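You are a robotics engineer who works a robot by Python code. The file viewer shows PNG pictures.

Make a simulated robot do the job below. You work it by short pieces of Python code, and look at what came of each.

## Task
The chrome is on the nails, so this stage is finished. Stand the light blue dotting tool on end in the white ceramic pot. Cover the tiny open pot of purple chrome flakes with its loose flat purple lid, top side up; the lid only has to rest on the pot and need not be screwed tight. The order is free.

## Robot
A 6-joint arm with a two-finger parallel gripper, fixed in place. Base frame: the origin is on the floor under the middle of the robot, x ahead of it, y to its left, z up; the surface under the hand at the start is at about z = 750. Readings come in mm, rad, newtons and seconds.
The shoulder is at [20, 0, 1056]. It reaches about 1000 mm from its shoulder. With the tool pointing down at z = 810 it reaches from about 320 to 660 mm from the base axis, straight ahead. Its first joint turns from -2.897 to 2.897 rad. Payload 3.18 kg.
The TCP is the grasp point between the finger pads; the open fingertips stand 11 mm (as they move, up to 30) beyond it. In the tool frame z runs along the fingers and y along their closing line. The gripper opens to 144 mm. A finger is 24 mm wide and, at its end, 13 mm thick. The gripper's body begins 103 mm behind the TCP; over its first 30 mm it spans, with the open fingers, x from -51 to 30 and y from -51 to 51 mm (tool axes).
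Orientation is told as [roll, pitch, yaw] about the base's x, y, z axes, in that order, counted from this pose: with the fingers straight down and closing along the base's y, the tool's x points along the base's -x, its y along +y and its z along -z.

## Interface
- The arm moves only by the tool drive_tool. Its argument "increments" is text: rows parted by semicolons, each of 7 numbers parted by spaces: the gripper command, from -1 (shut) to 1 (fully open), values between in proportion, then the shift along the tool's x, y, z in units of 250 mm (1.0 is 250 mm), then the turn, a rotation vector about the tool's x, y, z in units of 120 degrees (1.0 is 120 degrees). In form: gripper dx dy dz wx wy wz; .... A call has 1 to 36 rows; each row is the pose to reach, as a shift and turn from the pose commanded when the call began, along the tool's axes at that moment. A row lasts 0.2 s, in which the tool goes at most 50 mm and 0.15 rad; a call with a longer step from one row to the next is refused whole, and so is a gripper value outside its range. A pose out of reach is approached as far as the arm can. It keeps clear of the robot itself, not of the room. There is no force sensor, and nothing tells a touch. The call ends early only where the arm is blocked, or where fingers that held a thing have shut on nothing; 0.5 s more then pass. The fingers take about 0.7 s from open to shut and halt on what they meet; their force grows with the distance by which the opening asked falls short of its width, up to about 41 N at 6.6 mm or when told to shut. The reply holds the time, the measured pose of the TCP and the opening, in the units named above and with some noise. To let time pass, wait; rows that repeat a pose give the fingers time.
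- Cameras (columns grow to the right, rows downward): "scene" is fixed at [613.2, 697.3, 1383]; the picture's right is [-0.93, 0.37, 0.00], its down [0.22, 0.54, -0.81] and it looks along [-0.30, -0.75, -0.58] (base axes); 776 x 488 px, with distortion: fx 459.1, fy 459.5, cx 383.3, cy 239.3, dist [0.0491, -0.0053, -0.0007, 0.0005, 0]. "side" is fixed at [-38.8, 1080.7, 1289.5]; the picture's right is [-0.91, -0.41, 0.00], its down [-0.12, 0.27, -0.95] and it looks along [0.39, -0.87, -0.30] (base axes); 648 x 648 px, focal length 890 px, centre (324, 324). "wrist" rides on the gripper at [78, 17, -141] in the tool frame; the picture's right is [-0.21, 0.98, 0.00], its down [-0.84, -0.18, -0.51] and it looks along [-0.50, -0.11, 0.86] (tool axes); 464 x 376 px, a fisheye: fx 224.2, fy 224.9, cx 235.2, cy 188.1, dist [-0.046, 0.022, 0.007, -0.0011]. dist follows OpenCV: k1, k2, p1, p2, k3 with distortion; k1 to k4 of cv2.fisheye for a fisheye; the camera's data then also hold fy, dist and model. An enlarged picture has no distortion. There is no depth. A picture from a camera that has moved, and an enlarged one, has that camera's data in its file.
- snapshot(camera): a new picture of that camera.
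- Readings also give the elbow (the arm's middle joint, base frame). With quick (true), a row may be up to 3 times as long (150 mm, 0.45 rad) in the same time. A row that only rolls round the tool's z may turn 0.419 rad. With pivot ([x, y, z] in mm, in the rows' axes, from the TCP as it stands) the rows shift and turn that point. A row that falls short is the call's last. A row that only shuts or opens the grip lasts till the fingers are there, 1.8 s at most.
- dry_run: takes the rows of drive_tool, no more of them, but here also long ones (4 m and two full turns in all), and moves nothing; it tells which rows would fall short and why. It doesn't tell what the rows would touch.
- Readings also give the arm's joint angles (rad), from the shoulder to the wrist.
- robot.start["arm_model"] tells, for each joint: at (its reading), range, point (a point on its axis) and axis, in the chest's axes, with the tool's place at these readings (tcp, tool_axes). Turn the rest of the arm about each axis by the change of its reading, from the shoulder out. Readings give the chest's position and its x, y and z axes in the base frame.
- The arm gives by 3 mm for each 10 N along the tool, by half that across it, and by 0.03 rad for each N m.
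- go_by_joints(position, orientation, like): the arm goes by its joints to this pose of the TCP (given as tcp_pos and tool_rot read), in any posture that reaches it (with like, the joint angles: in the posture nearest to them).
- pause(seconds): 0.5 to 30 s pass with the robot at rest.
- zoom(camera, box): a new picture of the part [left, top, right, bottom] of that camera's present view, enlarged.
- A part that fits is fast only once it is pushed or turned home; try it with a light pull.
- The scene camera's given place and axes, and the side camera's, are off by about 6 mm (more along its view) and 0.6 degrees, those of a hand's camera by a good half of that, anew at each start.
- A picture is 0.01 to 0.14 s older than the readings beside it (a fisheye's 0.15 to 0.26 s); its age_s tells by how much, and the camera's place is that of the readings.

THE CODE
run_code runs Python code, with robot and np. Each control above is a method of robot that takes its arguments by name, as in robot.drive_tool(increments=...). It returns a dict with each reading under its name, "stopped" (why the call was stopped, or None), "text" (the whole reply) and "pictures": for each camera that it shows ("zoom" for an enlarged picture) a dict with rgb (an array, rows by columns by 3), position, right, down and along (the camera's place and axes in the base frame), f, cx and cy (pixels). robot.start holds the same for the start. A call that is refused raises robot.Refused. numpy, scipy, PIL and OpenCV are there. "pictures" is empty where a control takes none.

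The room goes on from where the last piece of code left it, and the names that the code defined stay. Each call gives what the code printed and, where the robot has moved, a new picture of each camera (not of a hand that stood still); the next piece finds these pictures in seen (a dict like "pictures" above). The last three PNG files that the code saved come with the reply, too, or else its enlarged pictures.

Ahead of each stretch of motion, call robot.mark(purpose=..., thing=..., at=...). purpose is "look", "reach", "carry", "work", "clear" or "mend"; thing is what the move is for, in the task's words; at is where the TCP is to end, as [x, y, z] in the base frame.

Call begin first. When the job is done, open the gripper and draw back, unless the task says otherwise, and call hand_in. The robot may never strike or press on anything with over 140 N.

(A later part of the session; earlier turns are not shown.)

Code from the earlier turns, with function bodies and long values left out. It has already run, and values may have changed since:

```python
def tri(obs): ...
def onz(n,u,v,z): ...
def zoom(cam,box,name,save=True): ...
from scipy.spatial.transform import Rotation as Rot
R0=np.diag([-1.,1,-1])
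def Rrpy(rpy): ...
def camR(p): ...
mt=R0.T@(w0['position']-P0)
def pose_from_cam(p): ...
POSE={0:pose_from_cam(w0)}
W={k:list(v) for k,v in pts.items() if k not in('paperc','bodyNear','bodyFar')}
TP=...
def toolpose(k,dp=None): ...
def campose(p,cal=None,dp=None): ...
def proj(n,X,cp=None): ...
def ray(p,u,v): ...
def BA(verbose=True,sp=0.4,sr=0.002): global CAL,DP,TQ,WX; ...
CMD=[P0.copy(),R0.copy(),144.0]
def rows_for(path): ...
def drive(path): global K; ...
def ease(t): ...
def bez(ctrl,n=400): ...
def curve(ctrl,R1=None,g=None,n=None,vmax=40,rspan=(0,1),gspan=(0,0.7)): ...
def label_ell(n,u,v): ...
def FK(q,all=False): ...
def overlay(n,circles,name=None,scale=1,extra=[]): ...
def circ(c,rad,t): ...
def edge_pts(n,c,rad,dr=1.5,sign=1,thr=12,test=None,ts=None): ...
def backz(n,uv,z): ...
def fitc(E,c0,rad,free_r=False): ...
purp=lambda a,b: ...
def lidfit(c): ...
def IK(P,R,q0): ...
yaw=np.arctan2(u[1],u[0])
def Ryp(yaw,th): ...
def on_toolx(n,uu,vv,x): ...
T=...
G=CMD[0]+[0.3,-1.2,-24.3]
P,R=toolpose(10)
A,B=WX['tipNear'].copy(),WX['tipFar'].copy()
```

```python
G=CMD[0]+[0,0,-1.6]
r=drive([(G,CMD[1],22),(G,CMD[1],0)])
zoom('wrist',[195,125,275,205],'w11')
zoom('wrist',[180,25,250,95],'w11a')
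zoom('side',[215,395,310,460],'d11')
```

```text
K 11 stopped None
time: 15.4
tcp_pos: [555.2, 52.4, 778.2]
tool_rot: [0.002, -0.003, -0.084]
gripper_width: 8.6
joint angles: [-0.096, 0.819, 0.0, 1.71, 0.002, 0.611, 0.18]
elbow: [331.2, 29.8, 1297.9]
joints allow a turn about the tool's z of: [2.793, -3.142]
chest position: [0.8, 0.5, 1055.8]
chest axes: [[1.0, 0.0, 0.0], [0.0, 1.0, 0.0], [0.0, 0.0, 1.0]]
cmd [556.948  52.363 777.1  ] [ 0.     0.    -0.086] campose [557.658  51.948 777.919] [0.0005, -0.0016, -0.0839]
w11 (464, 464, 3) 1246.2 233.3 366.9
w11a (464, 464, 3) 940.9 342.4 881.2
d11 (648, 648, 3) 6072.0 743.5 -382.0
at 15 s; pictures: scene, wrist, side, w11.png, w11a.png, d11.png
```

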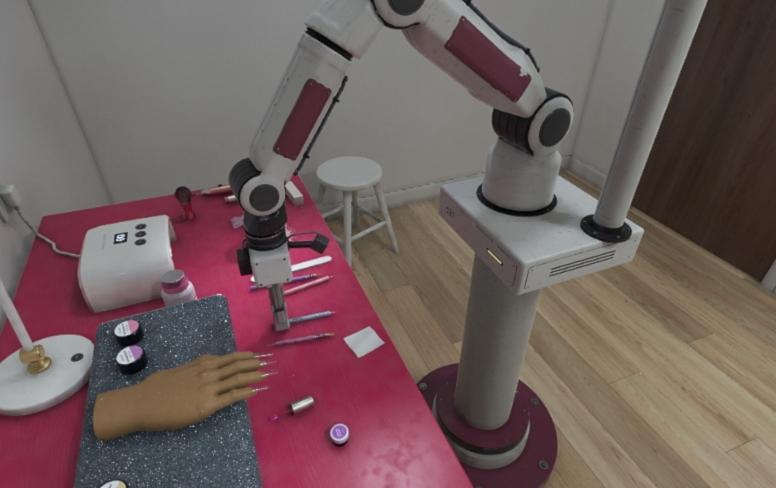

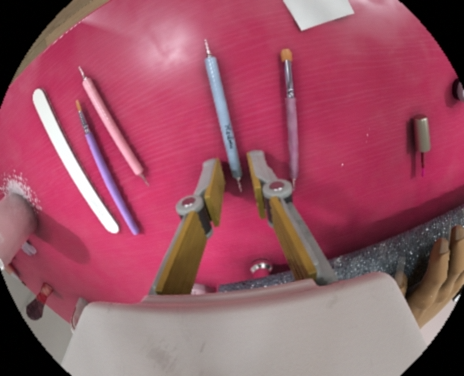

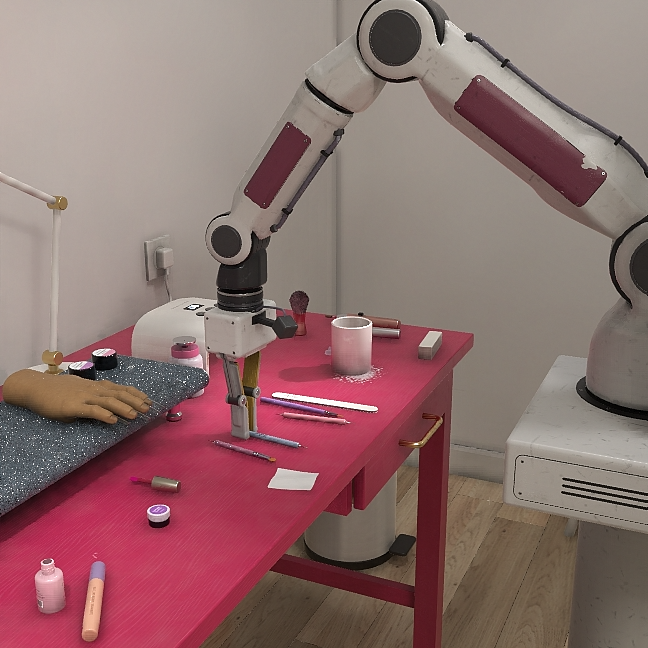

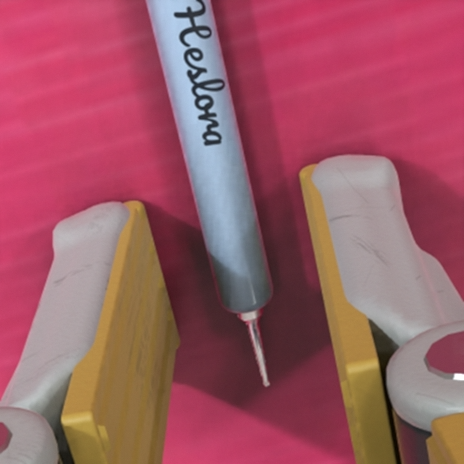

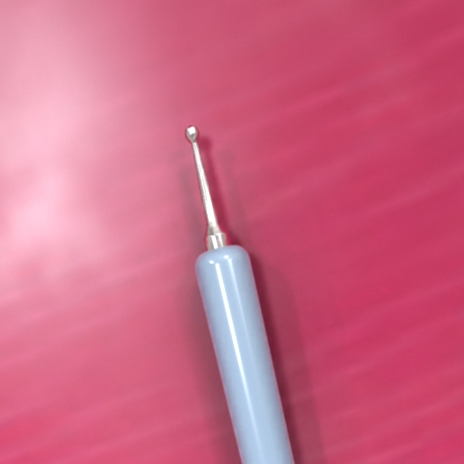

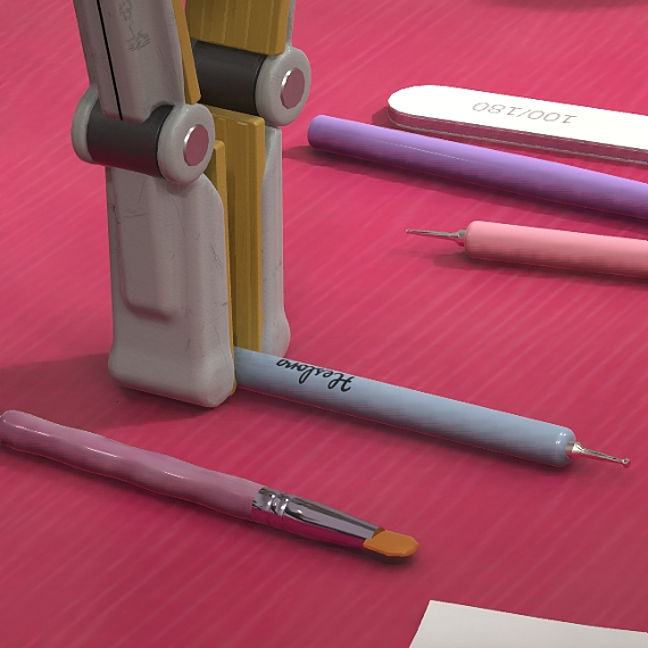

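```python
TIP=np.array([106.5,0,25.3])
M=fitc({n:edge_pts(n,WX['mugtop'],31.0,dr=2.5,sign=1) for n in['d_mug','s_mug']},WX['mugtop'],31,True)[0][:3];print(M)
def azof(p): return np.arctan2(p[1]-0.5,p[0]-20.8)
def Rarm(p,th,roll=0): return Rot.from_euler('ZYZ',[azof(p),-th,roll]).as_matrix()@R0
azm=azof(M);er=np.array([np.cos(azm),np.sin(azm),0]);TH=np.radians(72)
Rm=Rarm(M,TH)
tipH=np.array([M[0],M[1],848.])-er*1.0
PH=tipH-Rm@TIP;c0=CMD[0].copy();roll0=yaw-azof(c0)
def trap(t,a=0.25):
    t=np.clip(t,0,1);v=1/(1-a)
    return v*t*t/(2*a) if t<a else (1-v*(1-t)**2/(2*a) if t>1-a else v*(t-a/2))
N=17
base=curve([c0+[0,0,130],PH+[5,130,25],PH],n=N)
path=[]
for i,(p,_,g) in enumerate(base):
    a=trap((i+1-2)/(N-2));path.append((p,Rarm(p,TH*a,roll0*(1-a)),0))
q=np.array(r['joint angles']);pp,pr=CMD[0],CMD[1]
for p,R_,g in path:
    q,e=IK(p,R_,q)
    print(p.round(),'tip',(p+R_@TIP).round(),'cam',(p+R_@mt).round(),'step',round(np.linalg.norm(p-pp)),round(Rot.from_matrix(R_@pr.T).magnitude(),3),q.round(2));pp,pr=p,R_
print(robot.dry_run(increments=rows_for(path+[(PH-[0,0,z],Rm,0) for z in(30,60,95)]))['text'])
```

```text
[ 522.621 -264.123  832.287]
[557.  52. 781.] tip [451.  62. 755.] cam [480.  76. 922.] step 4 0.0 [-0.1   0.81 -0.    1.71  0.    0.62  0.18]
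[557.  52. 791.] tip [451.  61. 766.] cam [480.  75. 932.] step 10 0.001 [-0.1   0.79 -0.    1.71  0.    0.64  0.18]
[557.  49. 808.] tip [451.  58. 781.] cam [478.  72. 947.] step 17 0.015 [-0.09  0.75  0.    1.73  0.    0.64  0.18]
[556.  41. 829.] tip [451.  52. 798.] cam [471.  65. 966.] step 23 0.045 [-0.08  0.69 -0.    1.78  0.    0.61  0.17]
[554.  28. 854.] tip [453.  40. 815.] cam [460.  52. 983.] step 28 0.076 [-0.05  0.61 -0.    1.85  0.    0.54  0.16]
[552.   7. 878.] tip [455.  22. 829.] cam [446.  34. 998.] step 32 0.106 [-0.01  0.52 -0.    1.95  0.    0.43  0.15]
[549. -19. 901.] tip [459.  -2. 841.] cam [ 431.   12. 1008.] step 35 0.117 [0.04 0.44 0.   2.05 0.   0.3  0.13]
[546. -51. 921.] tip [464. -30. 851.] cam [ 418.  -13. 1014.] step 37 0.121 [ 0.1   0.37 -0.    2.13  0.    0.17  0.12]
[543. -85. 937.] tip [470. -62. 858.] cam [ 408.  -38. 1014.] step 38 0.123 [ 0.16  0.33 -0.    2.21  0.    0.03  0.1 ]
[ 539. -120.  949.] tip [477. -97. 862.] cam [ 400.  -64. 1009.] step 37 0.124 [ 0.23  0.3   0.    2.28 -0.   -0.13  0.08]
[ 537. -155.  956.] tip [ 485. -132.  863.] cam [ 395.  -89. 1000.] step 35 0.123 [ 0.29  0.3  -0.    2.34 -0.   -0.3   0.07]
[ 534. -187.  961.] tip [ 493. -166.  861.] cam [ 392. -113.  986.] step 32 0.122 [ 0.35  0.33 -0.    2.39 -0.   -0.48  0.05]
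[ 532. -214.  962.] tip [ 502. -198.  858.] cam [ 392. -134.  970.] step 28 0.119 [ 0.4   0.38  0.    2.43 -0.   -0.69  0.03]
[ 531. -237.  961.] tip [ 511. -226.  854.] cam [ 393. -153.  952.] step 23 0.109 [ 0.44  0.45 -0.    2.45 -0.   -0.88  0.02]
[ 530. -254.  959.] tip [ 517. -246.  851.] cam [ 395. -167.  938.] step 17 0.079 [ 0.46  0.51  0.    2.46 -0.   -1.02  0.01]
[ 530. -264.  958.] tip [ 521. -259.  849.] cam [ 397. -176.  929.] step 10 0.047 [ 0.48  0.55  0.    2.46 -0.   -1.1   0.  ]
[ 530. -268.  957.] tip [ 522. -264.  848.] cam [ 397. -179.  926.] step 4 0.016 [ 0.49  0.56 -0.    2.45 -0.   -1.13  0.  ]
every row is in reach
at 15 s; pictures: scene, wrist, side
```

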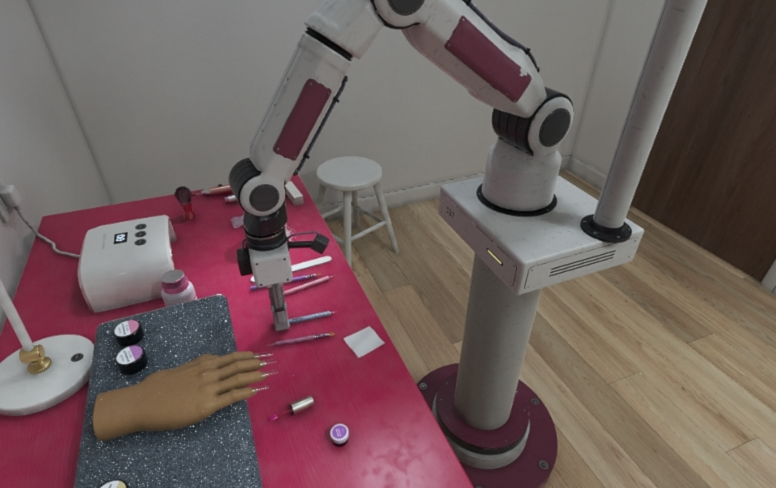

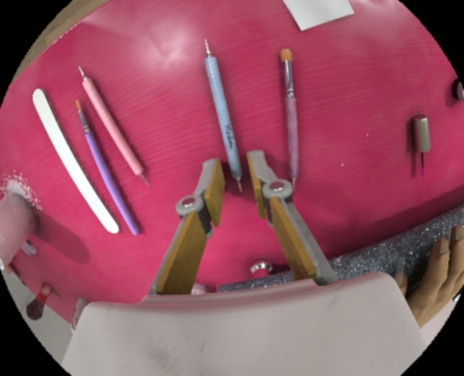

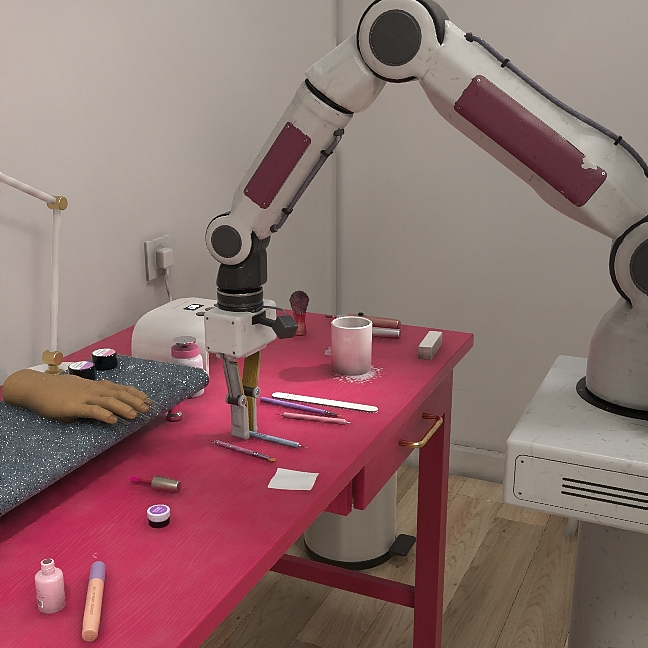

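```python
robot.mark(purpose='carry',thing='light blue dotting tool',at=[float(PH[0]),float(PH[1]),866.0])
r=drive(path)
zoom('wrist',[150,0,290,200],'w12')
zoom('side',[290,225,420,385],'d12')
zoom('scene',[220,125,330,245],'s12')
```

```text
K 12 stopped None
time: 19.3
tcp_pos: [528.1, -267.3, 958.6]
tool_rot: [-0.008, -1.257, -0.478]
gripper_width: 8.6
joint angles: [0.482, 0.56, 0.0, 2.456, 0.003, -1.131, -0.003]
elbow: [234.6, -113.3, 1365.6]
joints allow a turn about the tool's z of: [2.967, -2.967]
chest position: [0.8, 0.5, 1055.8]
chest axes: [[1.0, 0.0, 0.0], [0.0, 1.0, 0.0], [0.0, 0.0, 1.0]]
cmd [ 529.563 -267.784  957.106] [ 0.    -1.257 -0.485] campose [ 528.506 -268.226  957.707] [-0.0118, -1.2557, -0.4741]
w12 (464, 464, 3) 358.6 270.8 443.7
d12 (648, 648, 3) 3605.2 198.4 400.9
s12 (487, 776, 3) 1874.4 827.9 464.1
at 19 s; pictures: scene, wrist, side, w12.png, d12.png, s12.png
```

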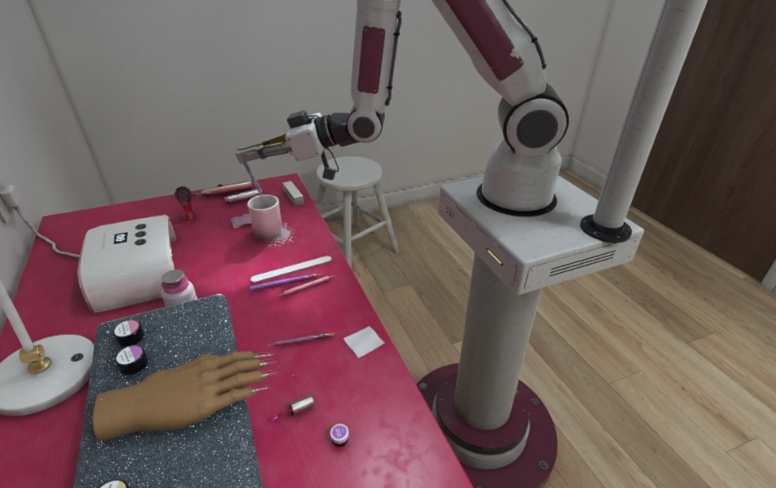

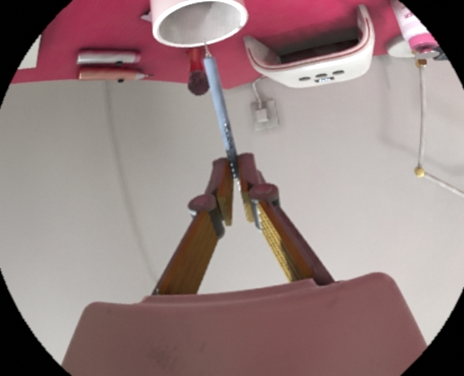

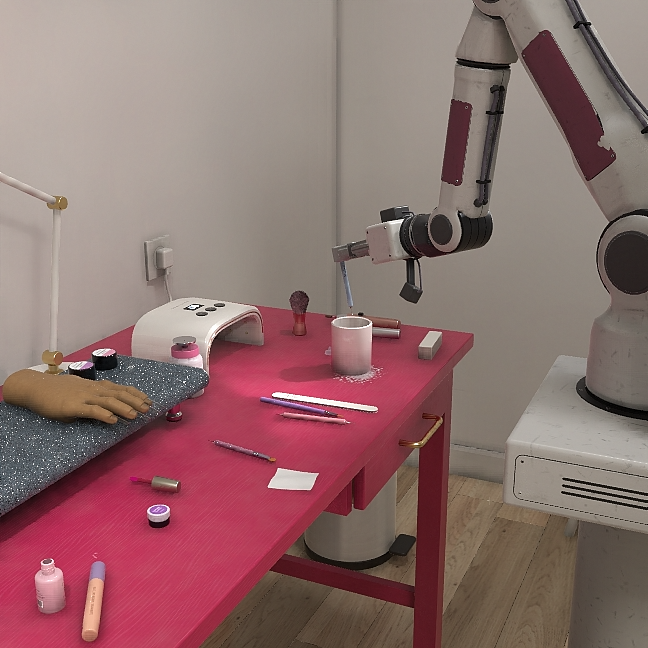

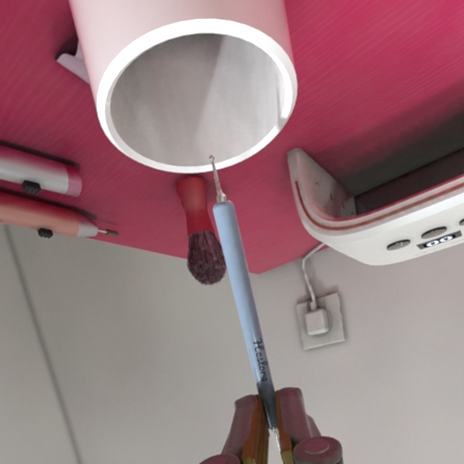

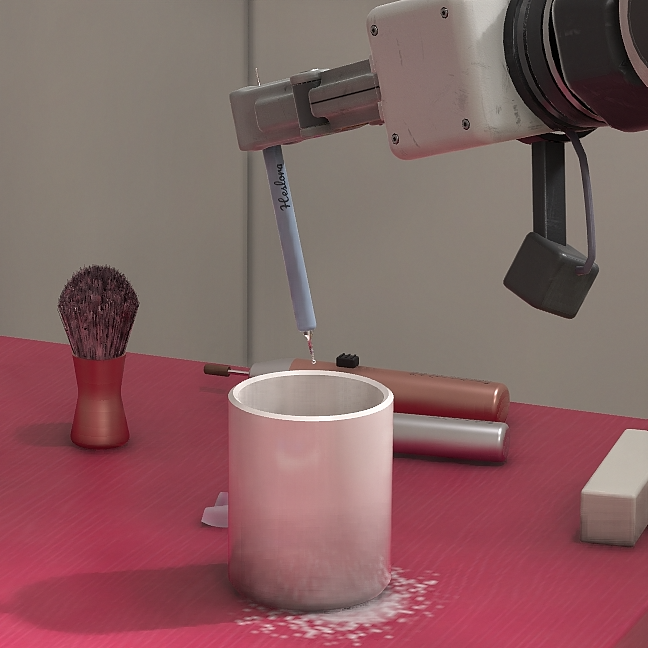

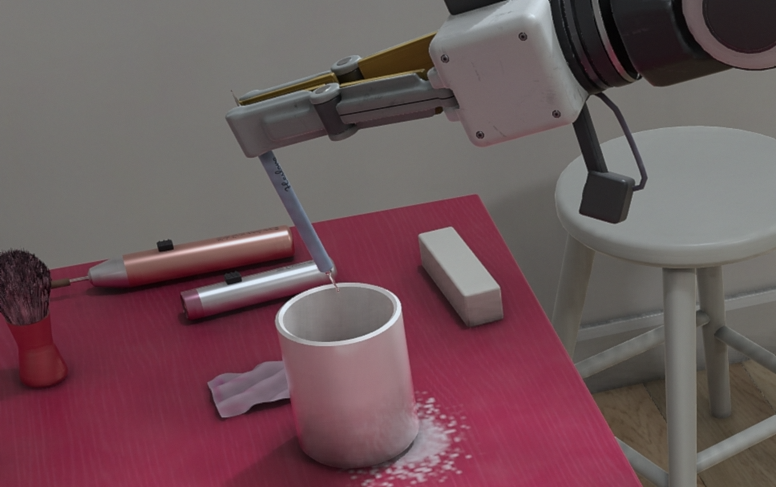

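```python
t1=tri([('d12',314,361),('s12',336.5,287.5)]);t2=tri([('d12',256.5,67),('s12',231,90)]);print(t1,t2)
print('with wrist',tri([('d12',314,361),('s12',336.5,287.5),('w12',212,158)]))
P,R=toolpose(12);print('pred tip',P+R@TIP,proj('w12',P+R@TIP))
Mw=M.copy()
for it in range(2):
    x=fitc({'w12':edge_pts('w12',Mw,31,dr=4,sign=1)},Mw,30.85);Mw=x[0];print('mug by wrist',x)
print('tip-mug fixed',t1[0]-M,'wrist',P+R@TIP-Mw)
d=t2[0]-t1[0];print(d,np.degrees(np.arccos(d[2]/np.linalg.norm(d))))
overlay('w12',[(Mw,30.85,(0,255,0))],scale=2)
overlay('d_mug',[(M,30.85,(0,255,0)),([M[0],M[1],748],34.2,(255,255,0))])
```

```text
(array([ 521.4, -264.7,  848.3]), [0.5, 0.5]) (array([ 556.1, -281. ,  967.6]), [0.3, 0.3])
with wrist (array([ 521.5, -264.8,  848.5]), [0.8, 0.4, 0.5])
pred tip [ 520.401 -264.403  848.61 ] [210.677 154.724]
mug by wrist (array([ 521.409, -265.358,  835.009]), np.float64(0.0664159178071877), {'w12': 43})
mug by wrist (array([ 521.079, -265.313,  835.413]), np.float64(0.15204067936885401), {'w12': 118})
tip-mug fixed [-1.221 -0.577 16.013] wrist [-0.678  0.911 13.198]
[ 34.7 -16.3 119.3] 17.81509365091793
at 19 s; pictures: w12_o.png, d_mug_o.png
```

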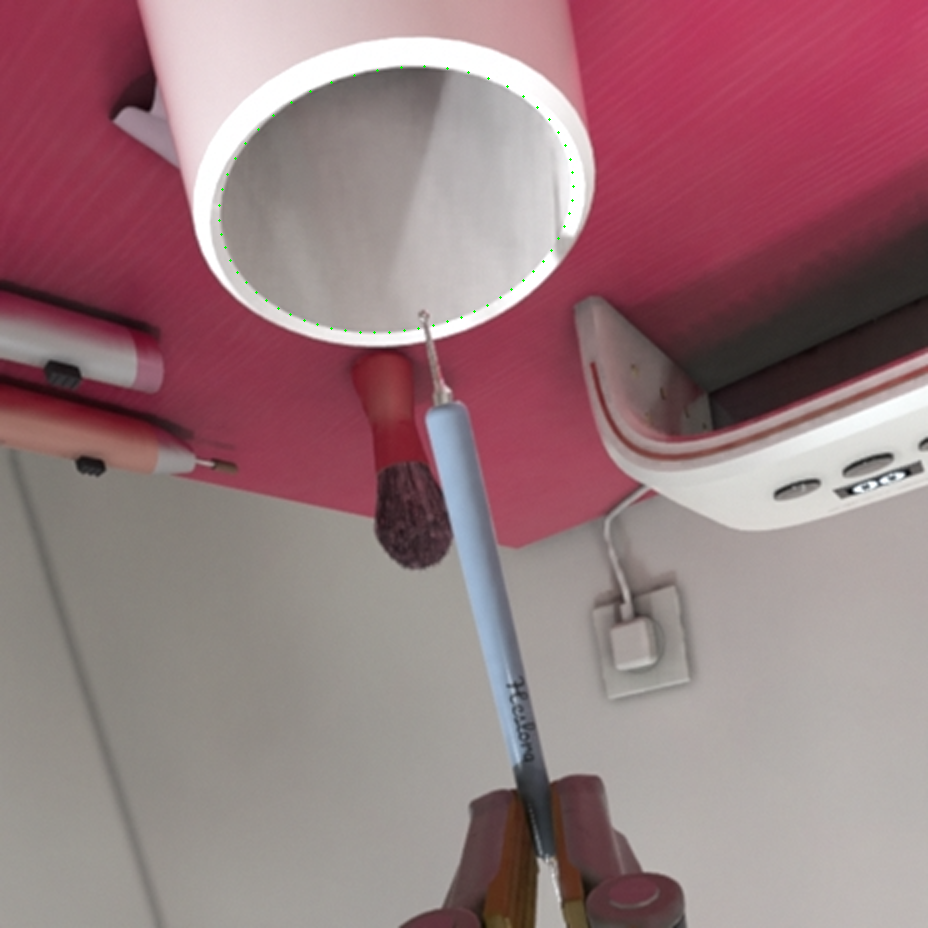

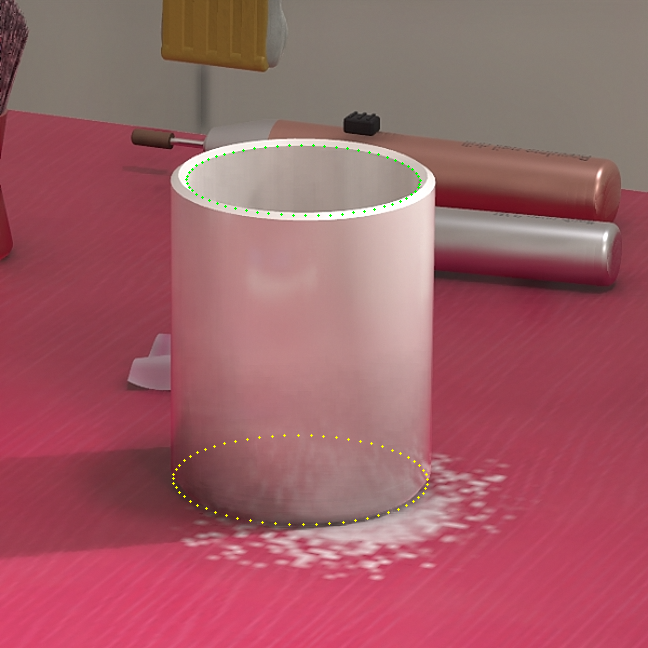

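```python
G=CMD[0]+[0,0,-92.5]-er*1.0
robot.mark(purpose='carry',thing='light blue dotting tool',at=G.tolist())
r=drive(curve([G],n=7))
zoom('side',[310,290,410,390],'d13')
zoom('scene',[225,165,315,250],'s13')
zoom('wrist',[170,80,300,210],'w13')
```

```text
K 13 stopped None
time: 21.1
tcp_pos: [526.5, -266.2, 864.2]
tool_rot: [-0.008, -1.255, -0.479]
gripper_width: 8.6
joint angles: [0.482, 0.855, 0.0, 2.405, 0.003, -1.374, -0.002]
elbow: [301.5, -147.0, 1286.1]
joints allow a turn about the tool's z of: [2.967, -2.967]
chest position: [0.8, 0.5, 1055.8]
chest axes: [[1.0, 0.0, 0.0], [0.0, 1.0, 0.0], [0.0, 0.0, 1.0]]
cmd [ 528.679 -267.317  864.606] [ 0.    -1.257 -0.485] campose [ 529.26  -266.429  863.167] [-0.0093, -1.2542, -0.4762]
d13 (648, 648, 3) 5768.4 90.7 220.3
s13 (487, 776, 3) 2640.3 1036.7 425.7
w13 (464, 464, 3) 703.2 232.6 388.6
at 21 s; pictures: scene, wrist, side, d13.png, s13.png, w13.png
```

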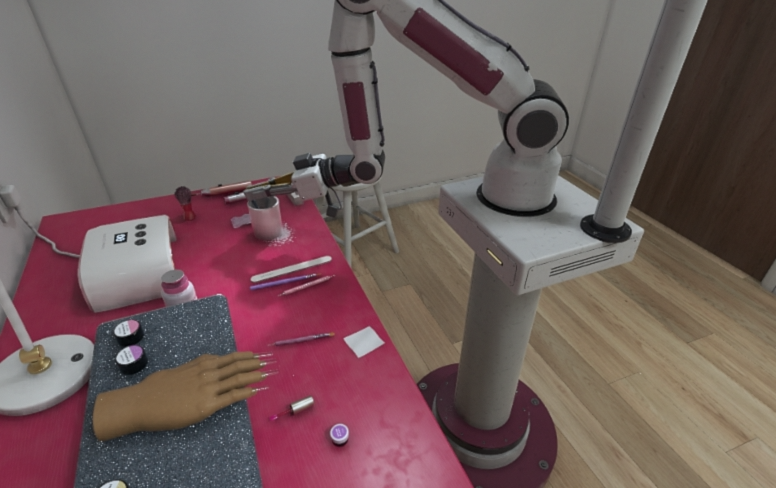

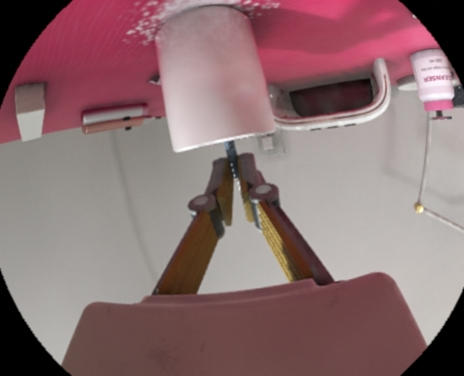

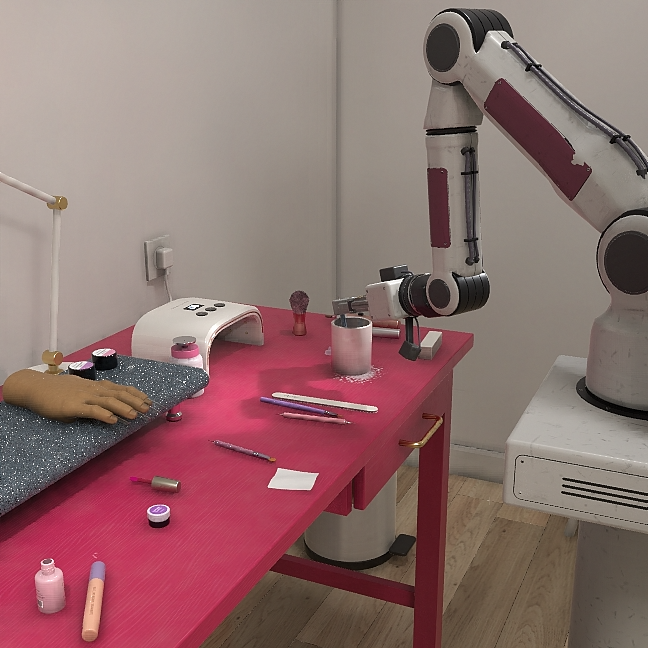

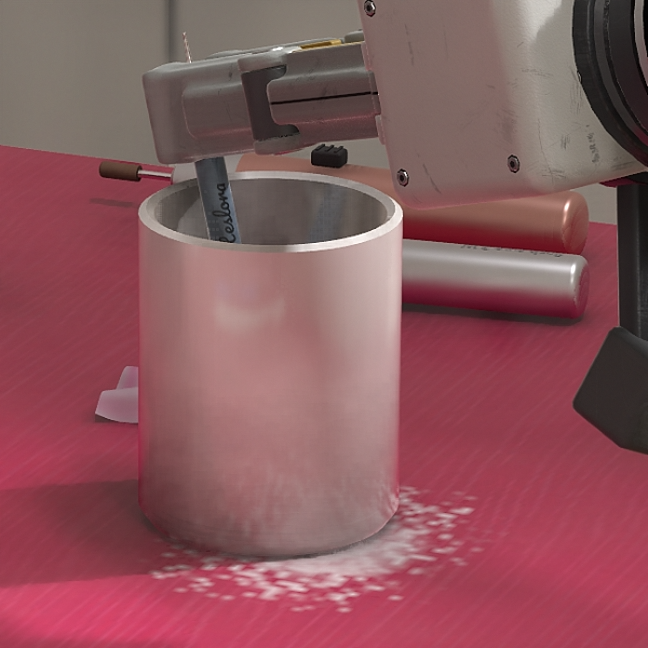

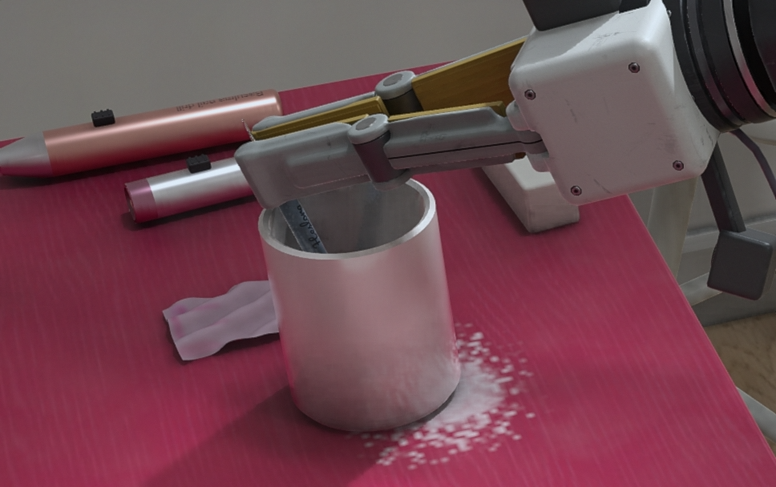

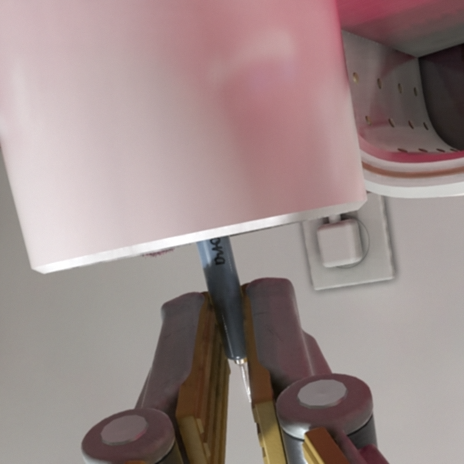

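```python
print('top tip',tri([('d13',185,34),('s13',243,121)]))
BACK=CMD[0]-er*45+[0,0,85]
robot.mark(purpose='clear',thing='light blue dotting tool',at=BACK.tolist())
r=drive([(CMD[0].copy(),CMD[1],36)])
path=curve([CMD[0]-Rm[:,2]*40,BACK],g=60,n=5,gspan=(0.3,1))
print([IK(p,R_,np.array(r['joint angles']))[0].round(2) for p,R_,g in path])
print(robot.dry_run(increments=rows_for(path))['text'])
zoom('side',[310,290,410,390],'d14')
zoom('scene',[225,165,315,250],'s14')
```

```text
top tip (array([ 554.7, -280. ,  873.4]), [0.1, 0.1])
K 14 stopped None
time: 22.1
tcp_pos: [526.5, -266.2, 864.2]
tool_rot: [-0.008, -1.255, -0.479]
gripper_width: 35.9
joint angles: [0.482, 0.855, 0.0, 2.405, 0.003, -1.374, -0.002]
elbow: [301.5, -147.0, 1286.1]
joints allow a turn about the tool's z of: [2.967, -2.967]
chest position: [0.8, 0.5, 1055.8]
chest axes: [[1.0, 0.0, 0.0], [0.0, 1.0, 0.0], [0.0, 0.0, 1.0]]
cmd [ 528.679 -267.317  864.606] [ 0.    -1.257 -0.485] campose [ 529.263 -266.424  863.068] [-0.0093, -1.2542, -0.4761]
[array([ 0.49,  0.84, -0.  ,  2.43, -0.  , -1.39,  0.  ]), array([ 0.49,  0.79,  0.  ,  2.5 , -0.  , -1.4 ,  0.  ]), array([ 0.49,  0.69, -0.  ,  2.56, -0.  , -1.36,  0.  ]), array([ 0.49,  0.6 , -0.  ,  2.59, -0.  , -1.3 ,  0.  ]), array([ 0.49,  0.56,  0.  ,  2.59, -0.  , -1.27,  0.  ])]
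would fall short: row 4, 5 (row 4: joint 3 at its end (1 is at the shoulder); short by 24.0 mm and 0.0 rad; no clear posture reaches the last pose from here; it does with the tool turned by [-0.07, 0.035, -0.244] rad about the base axes)
d14 (648, 648, 3) 5768.4 90.7 220.3
s14 (487, 776, 3) 2640.3 1036.7 425.7
at 22 s; pictures: scene, wrist, side, d14.png, s14.png
```

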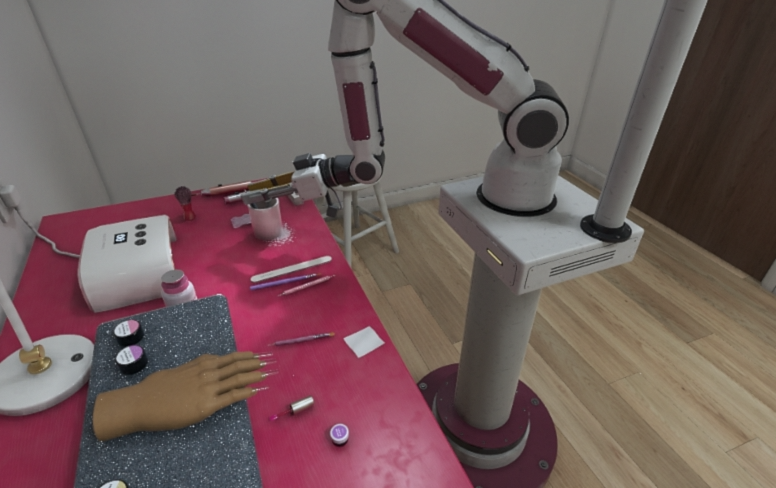

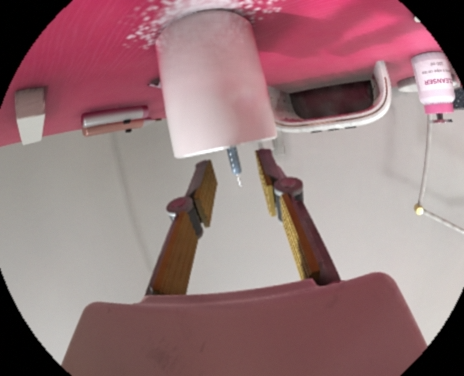

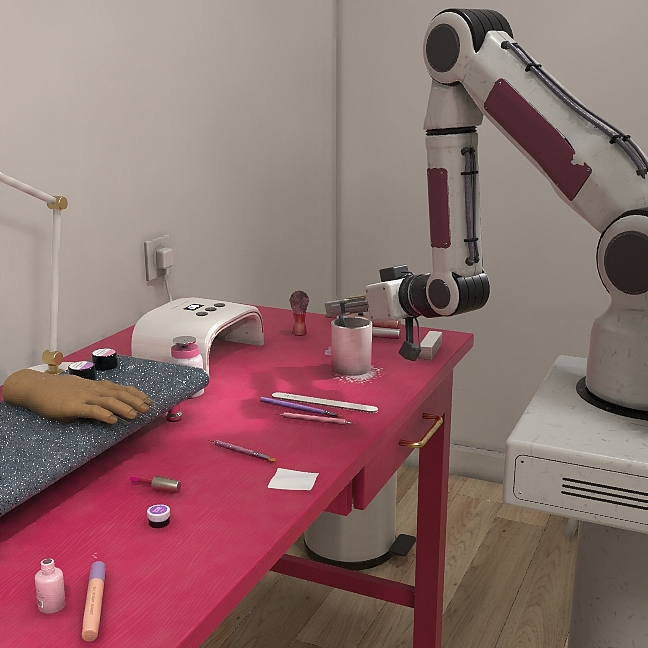

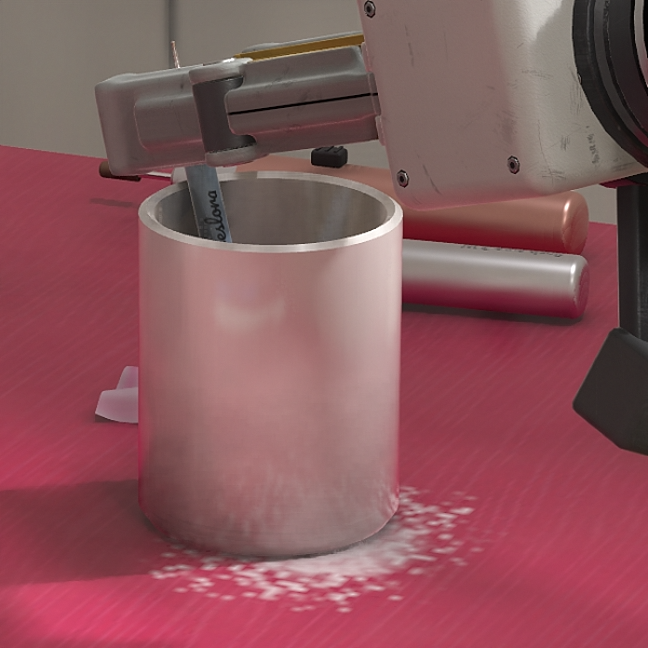

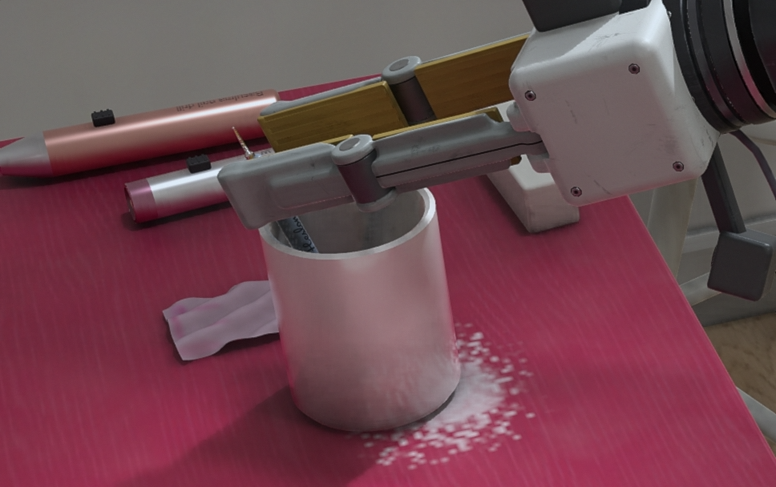

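```python
BACK=CMD[0]-er*25+[0,0,130]
path=curve([CMD[0]-er*18+[0,0,45],BACK],R1=Rarm(M,np.radians(55)),g=144,n=7,gspan=(0.3,1))
print([IK(p,R_,np.array(r['joint angles']))[0].round(2)[3] for p,R_,g in path])
t=robot.dry_run(increments=rows_for(path))['text'];print(t)
if 'every row' in t:
    robot.mark(purpose='clear',thing='light blue dotting tool',at=BACK.tolist())
    r=drive(path)
    zoom('side',[305,290,405,390],'d15')
    zoom('scene',[225,165,315,250],'s15')
    zoom('side',[138,496,178,536],'d15p')
```

```text
[np.float64(2.42), np.float64(2.44), np.float64(2.46), np.float64(2.46), np.float64(2.43), np.float64(2.4), np.float64(2.39)]
every row is in reach
K 15 stopped None
time: 24.1
tcp_pos: [504.4, -255.0, 994.4]
tool_rot: [0.0, -0.963, -0.486]
gripper_width: 143.5
joint angles: [0.485, 0.262, 0.0, 2.393, 0.0, -0.476, 0.0]
elbow: [140.8, -65.9, 1426.4]
joints allow a turn about the tool's z of: [2.967, -2.967]
chest position: [0.8, 0.5, 1055.8]
chest axes: [[1.0, 0.0, 0.0], [0.0, 1.0, 0.0], [0.0, 0.0, 1.0]]
cmd [ 506.565 -255.656  994.606] [-0.    -0.96  -0.485] campose [ 506.42  -255.896  993.685] [-0.0028, -0.9624, -0.4819]
d15 (648, 648, 3) 5768.4 123.1 220.3
s15 (487, 776, 3) 2640.3 1036.7 425.7
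d15p (648, 648, 3) 14242.9 2980.0 -2748.0
at 24 s; pictures: scene, wrist, side, d15.png, s15.png, d15p.png
```

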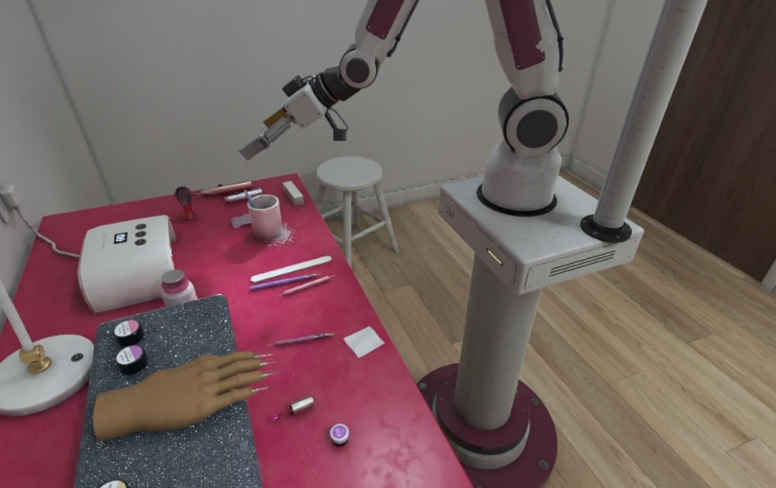

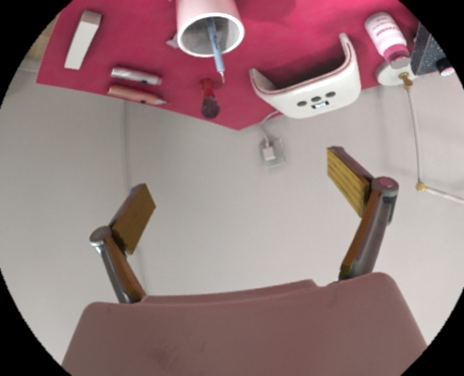

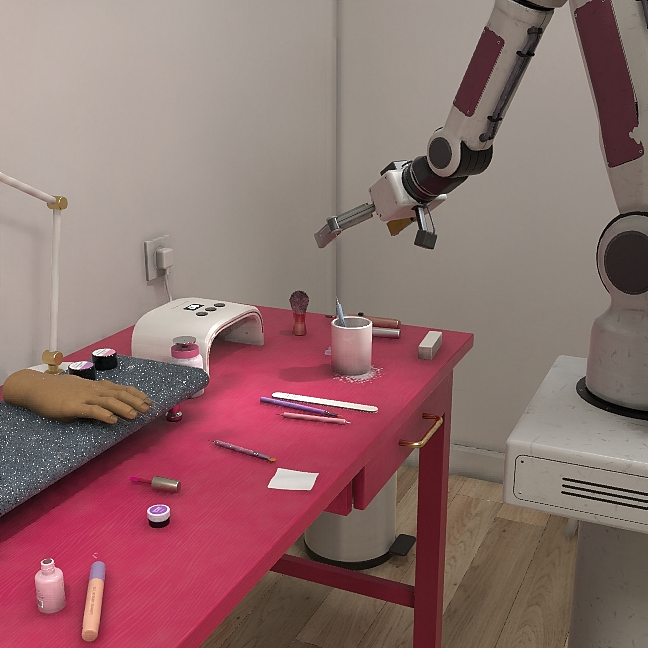

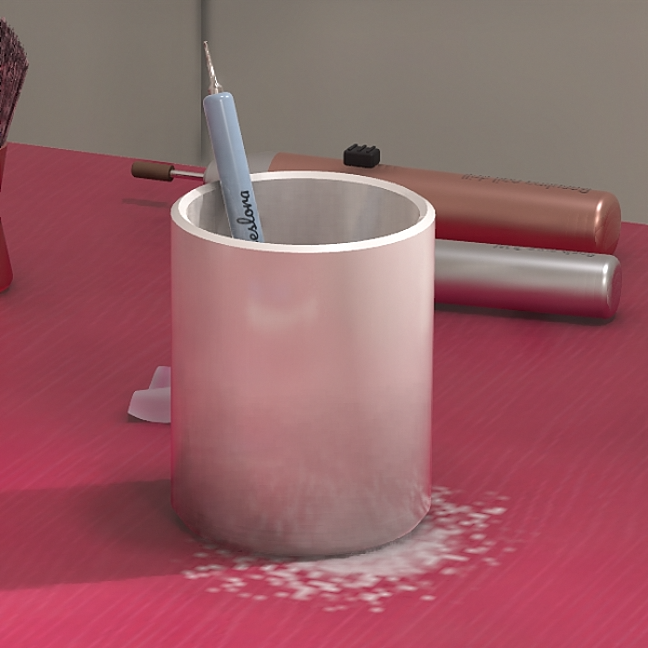

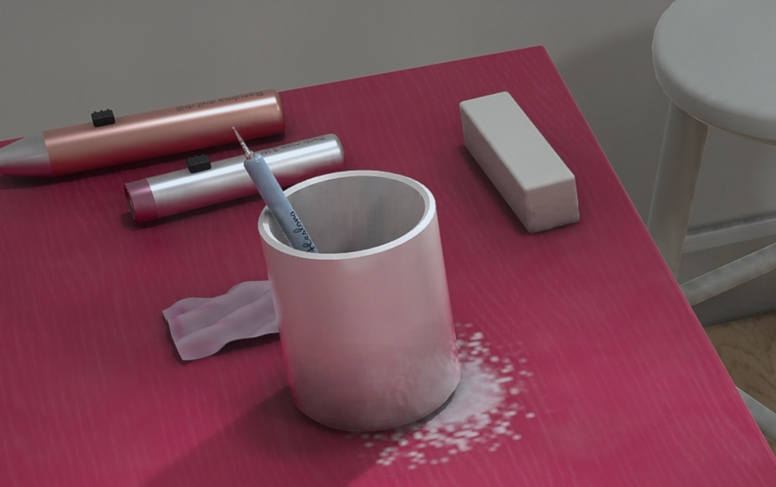

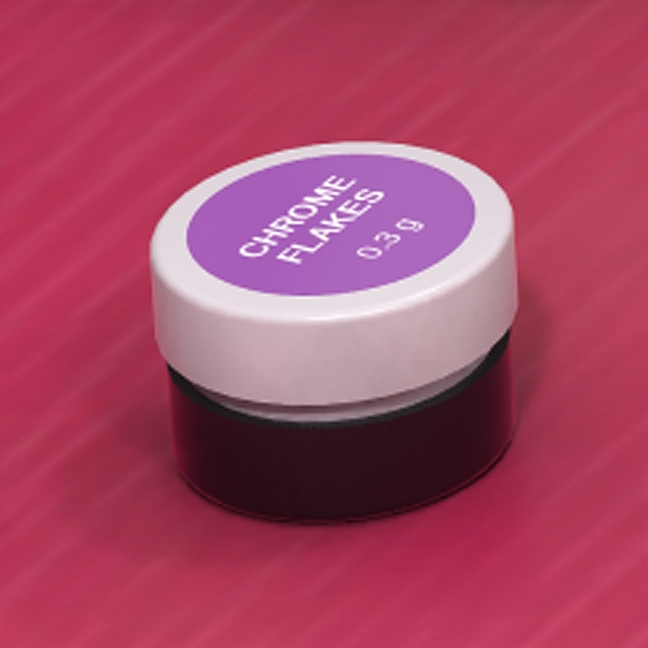

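Request:
hand_in()

```text
Handed in.
```

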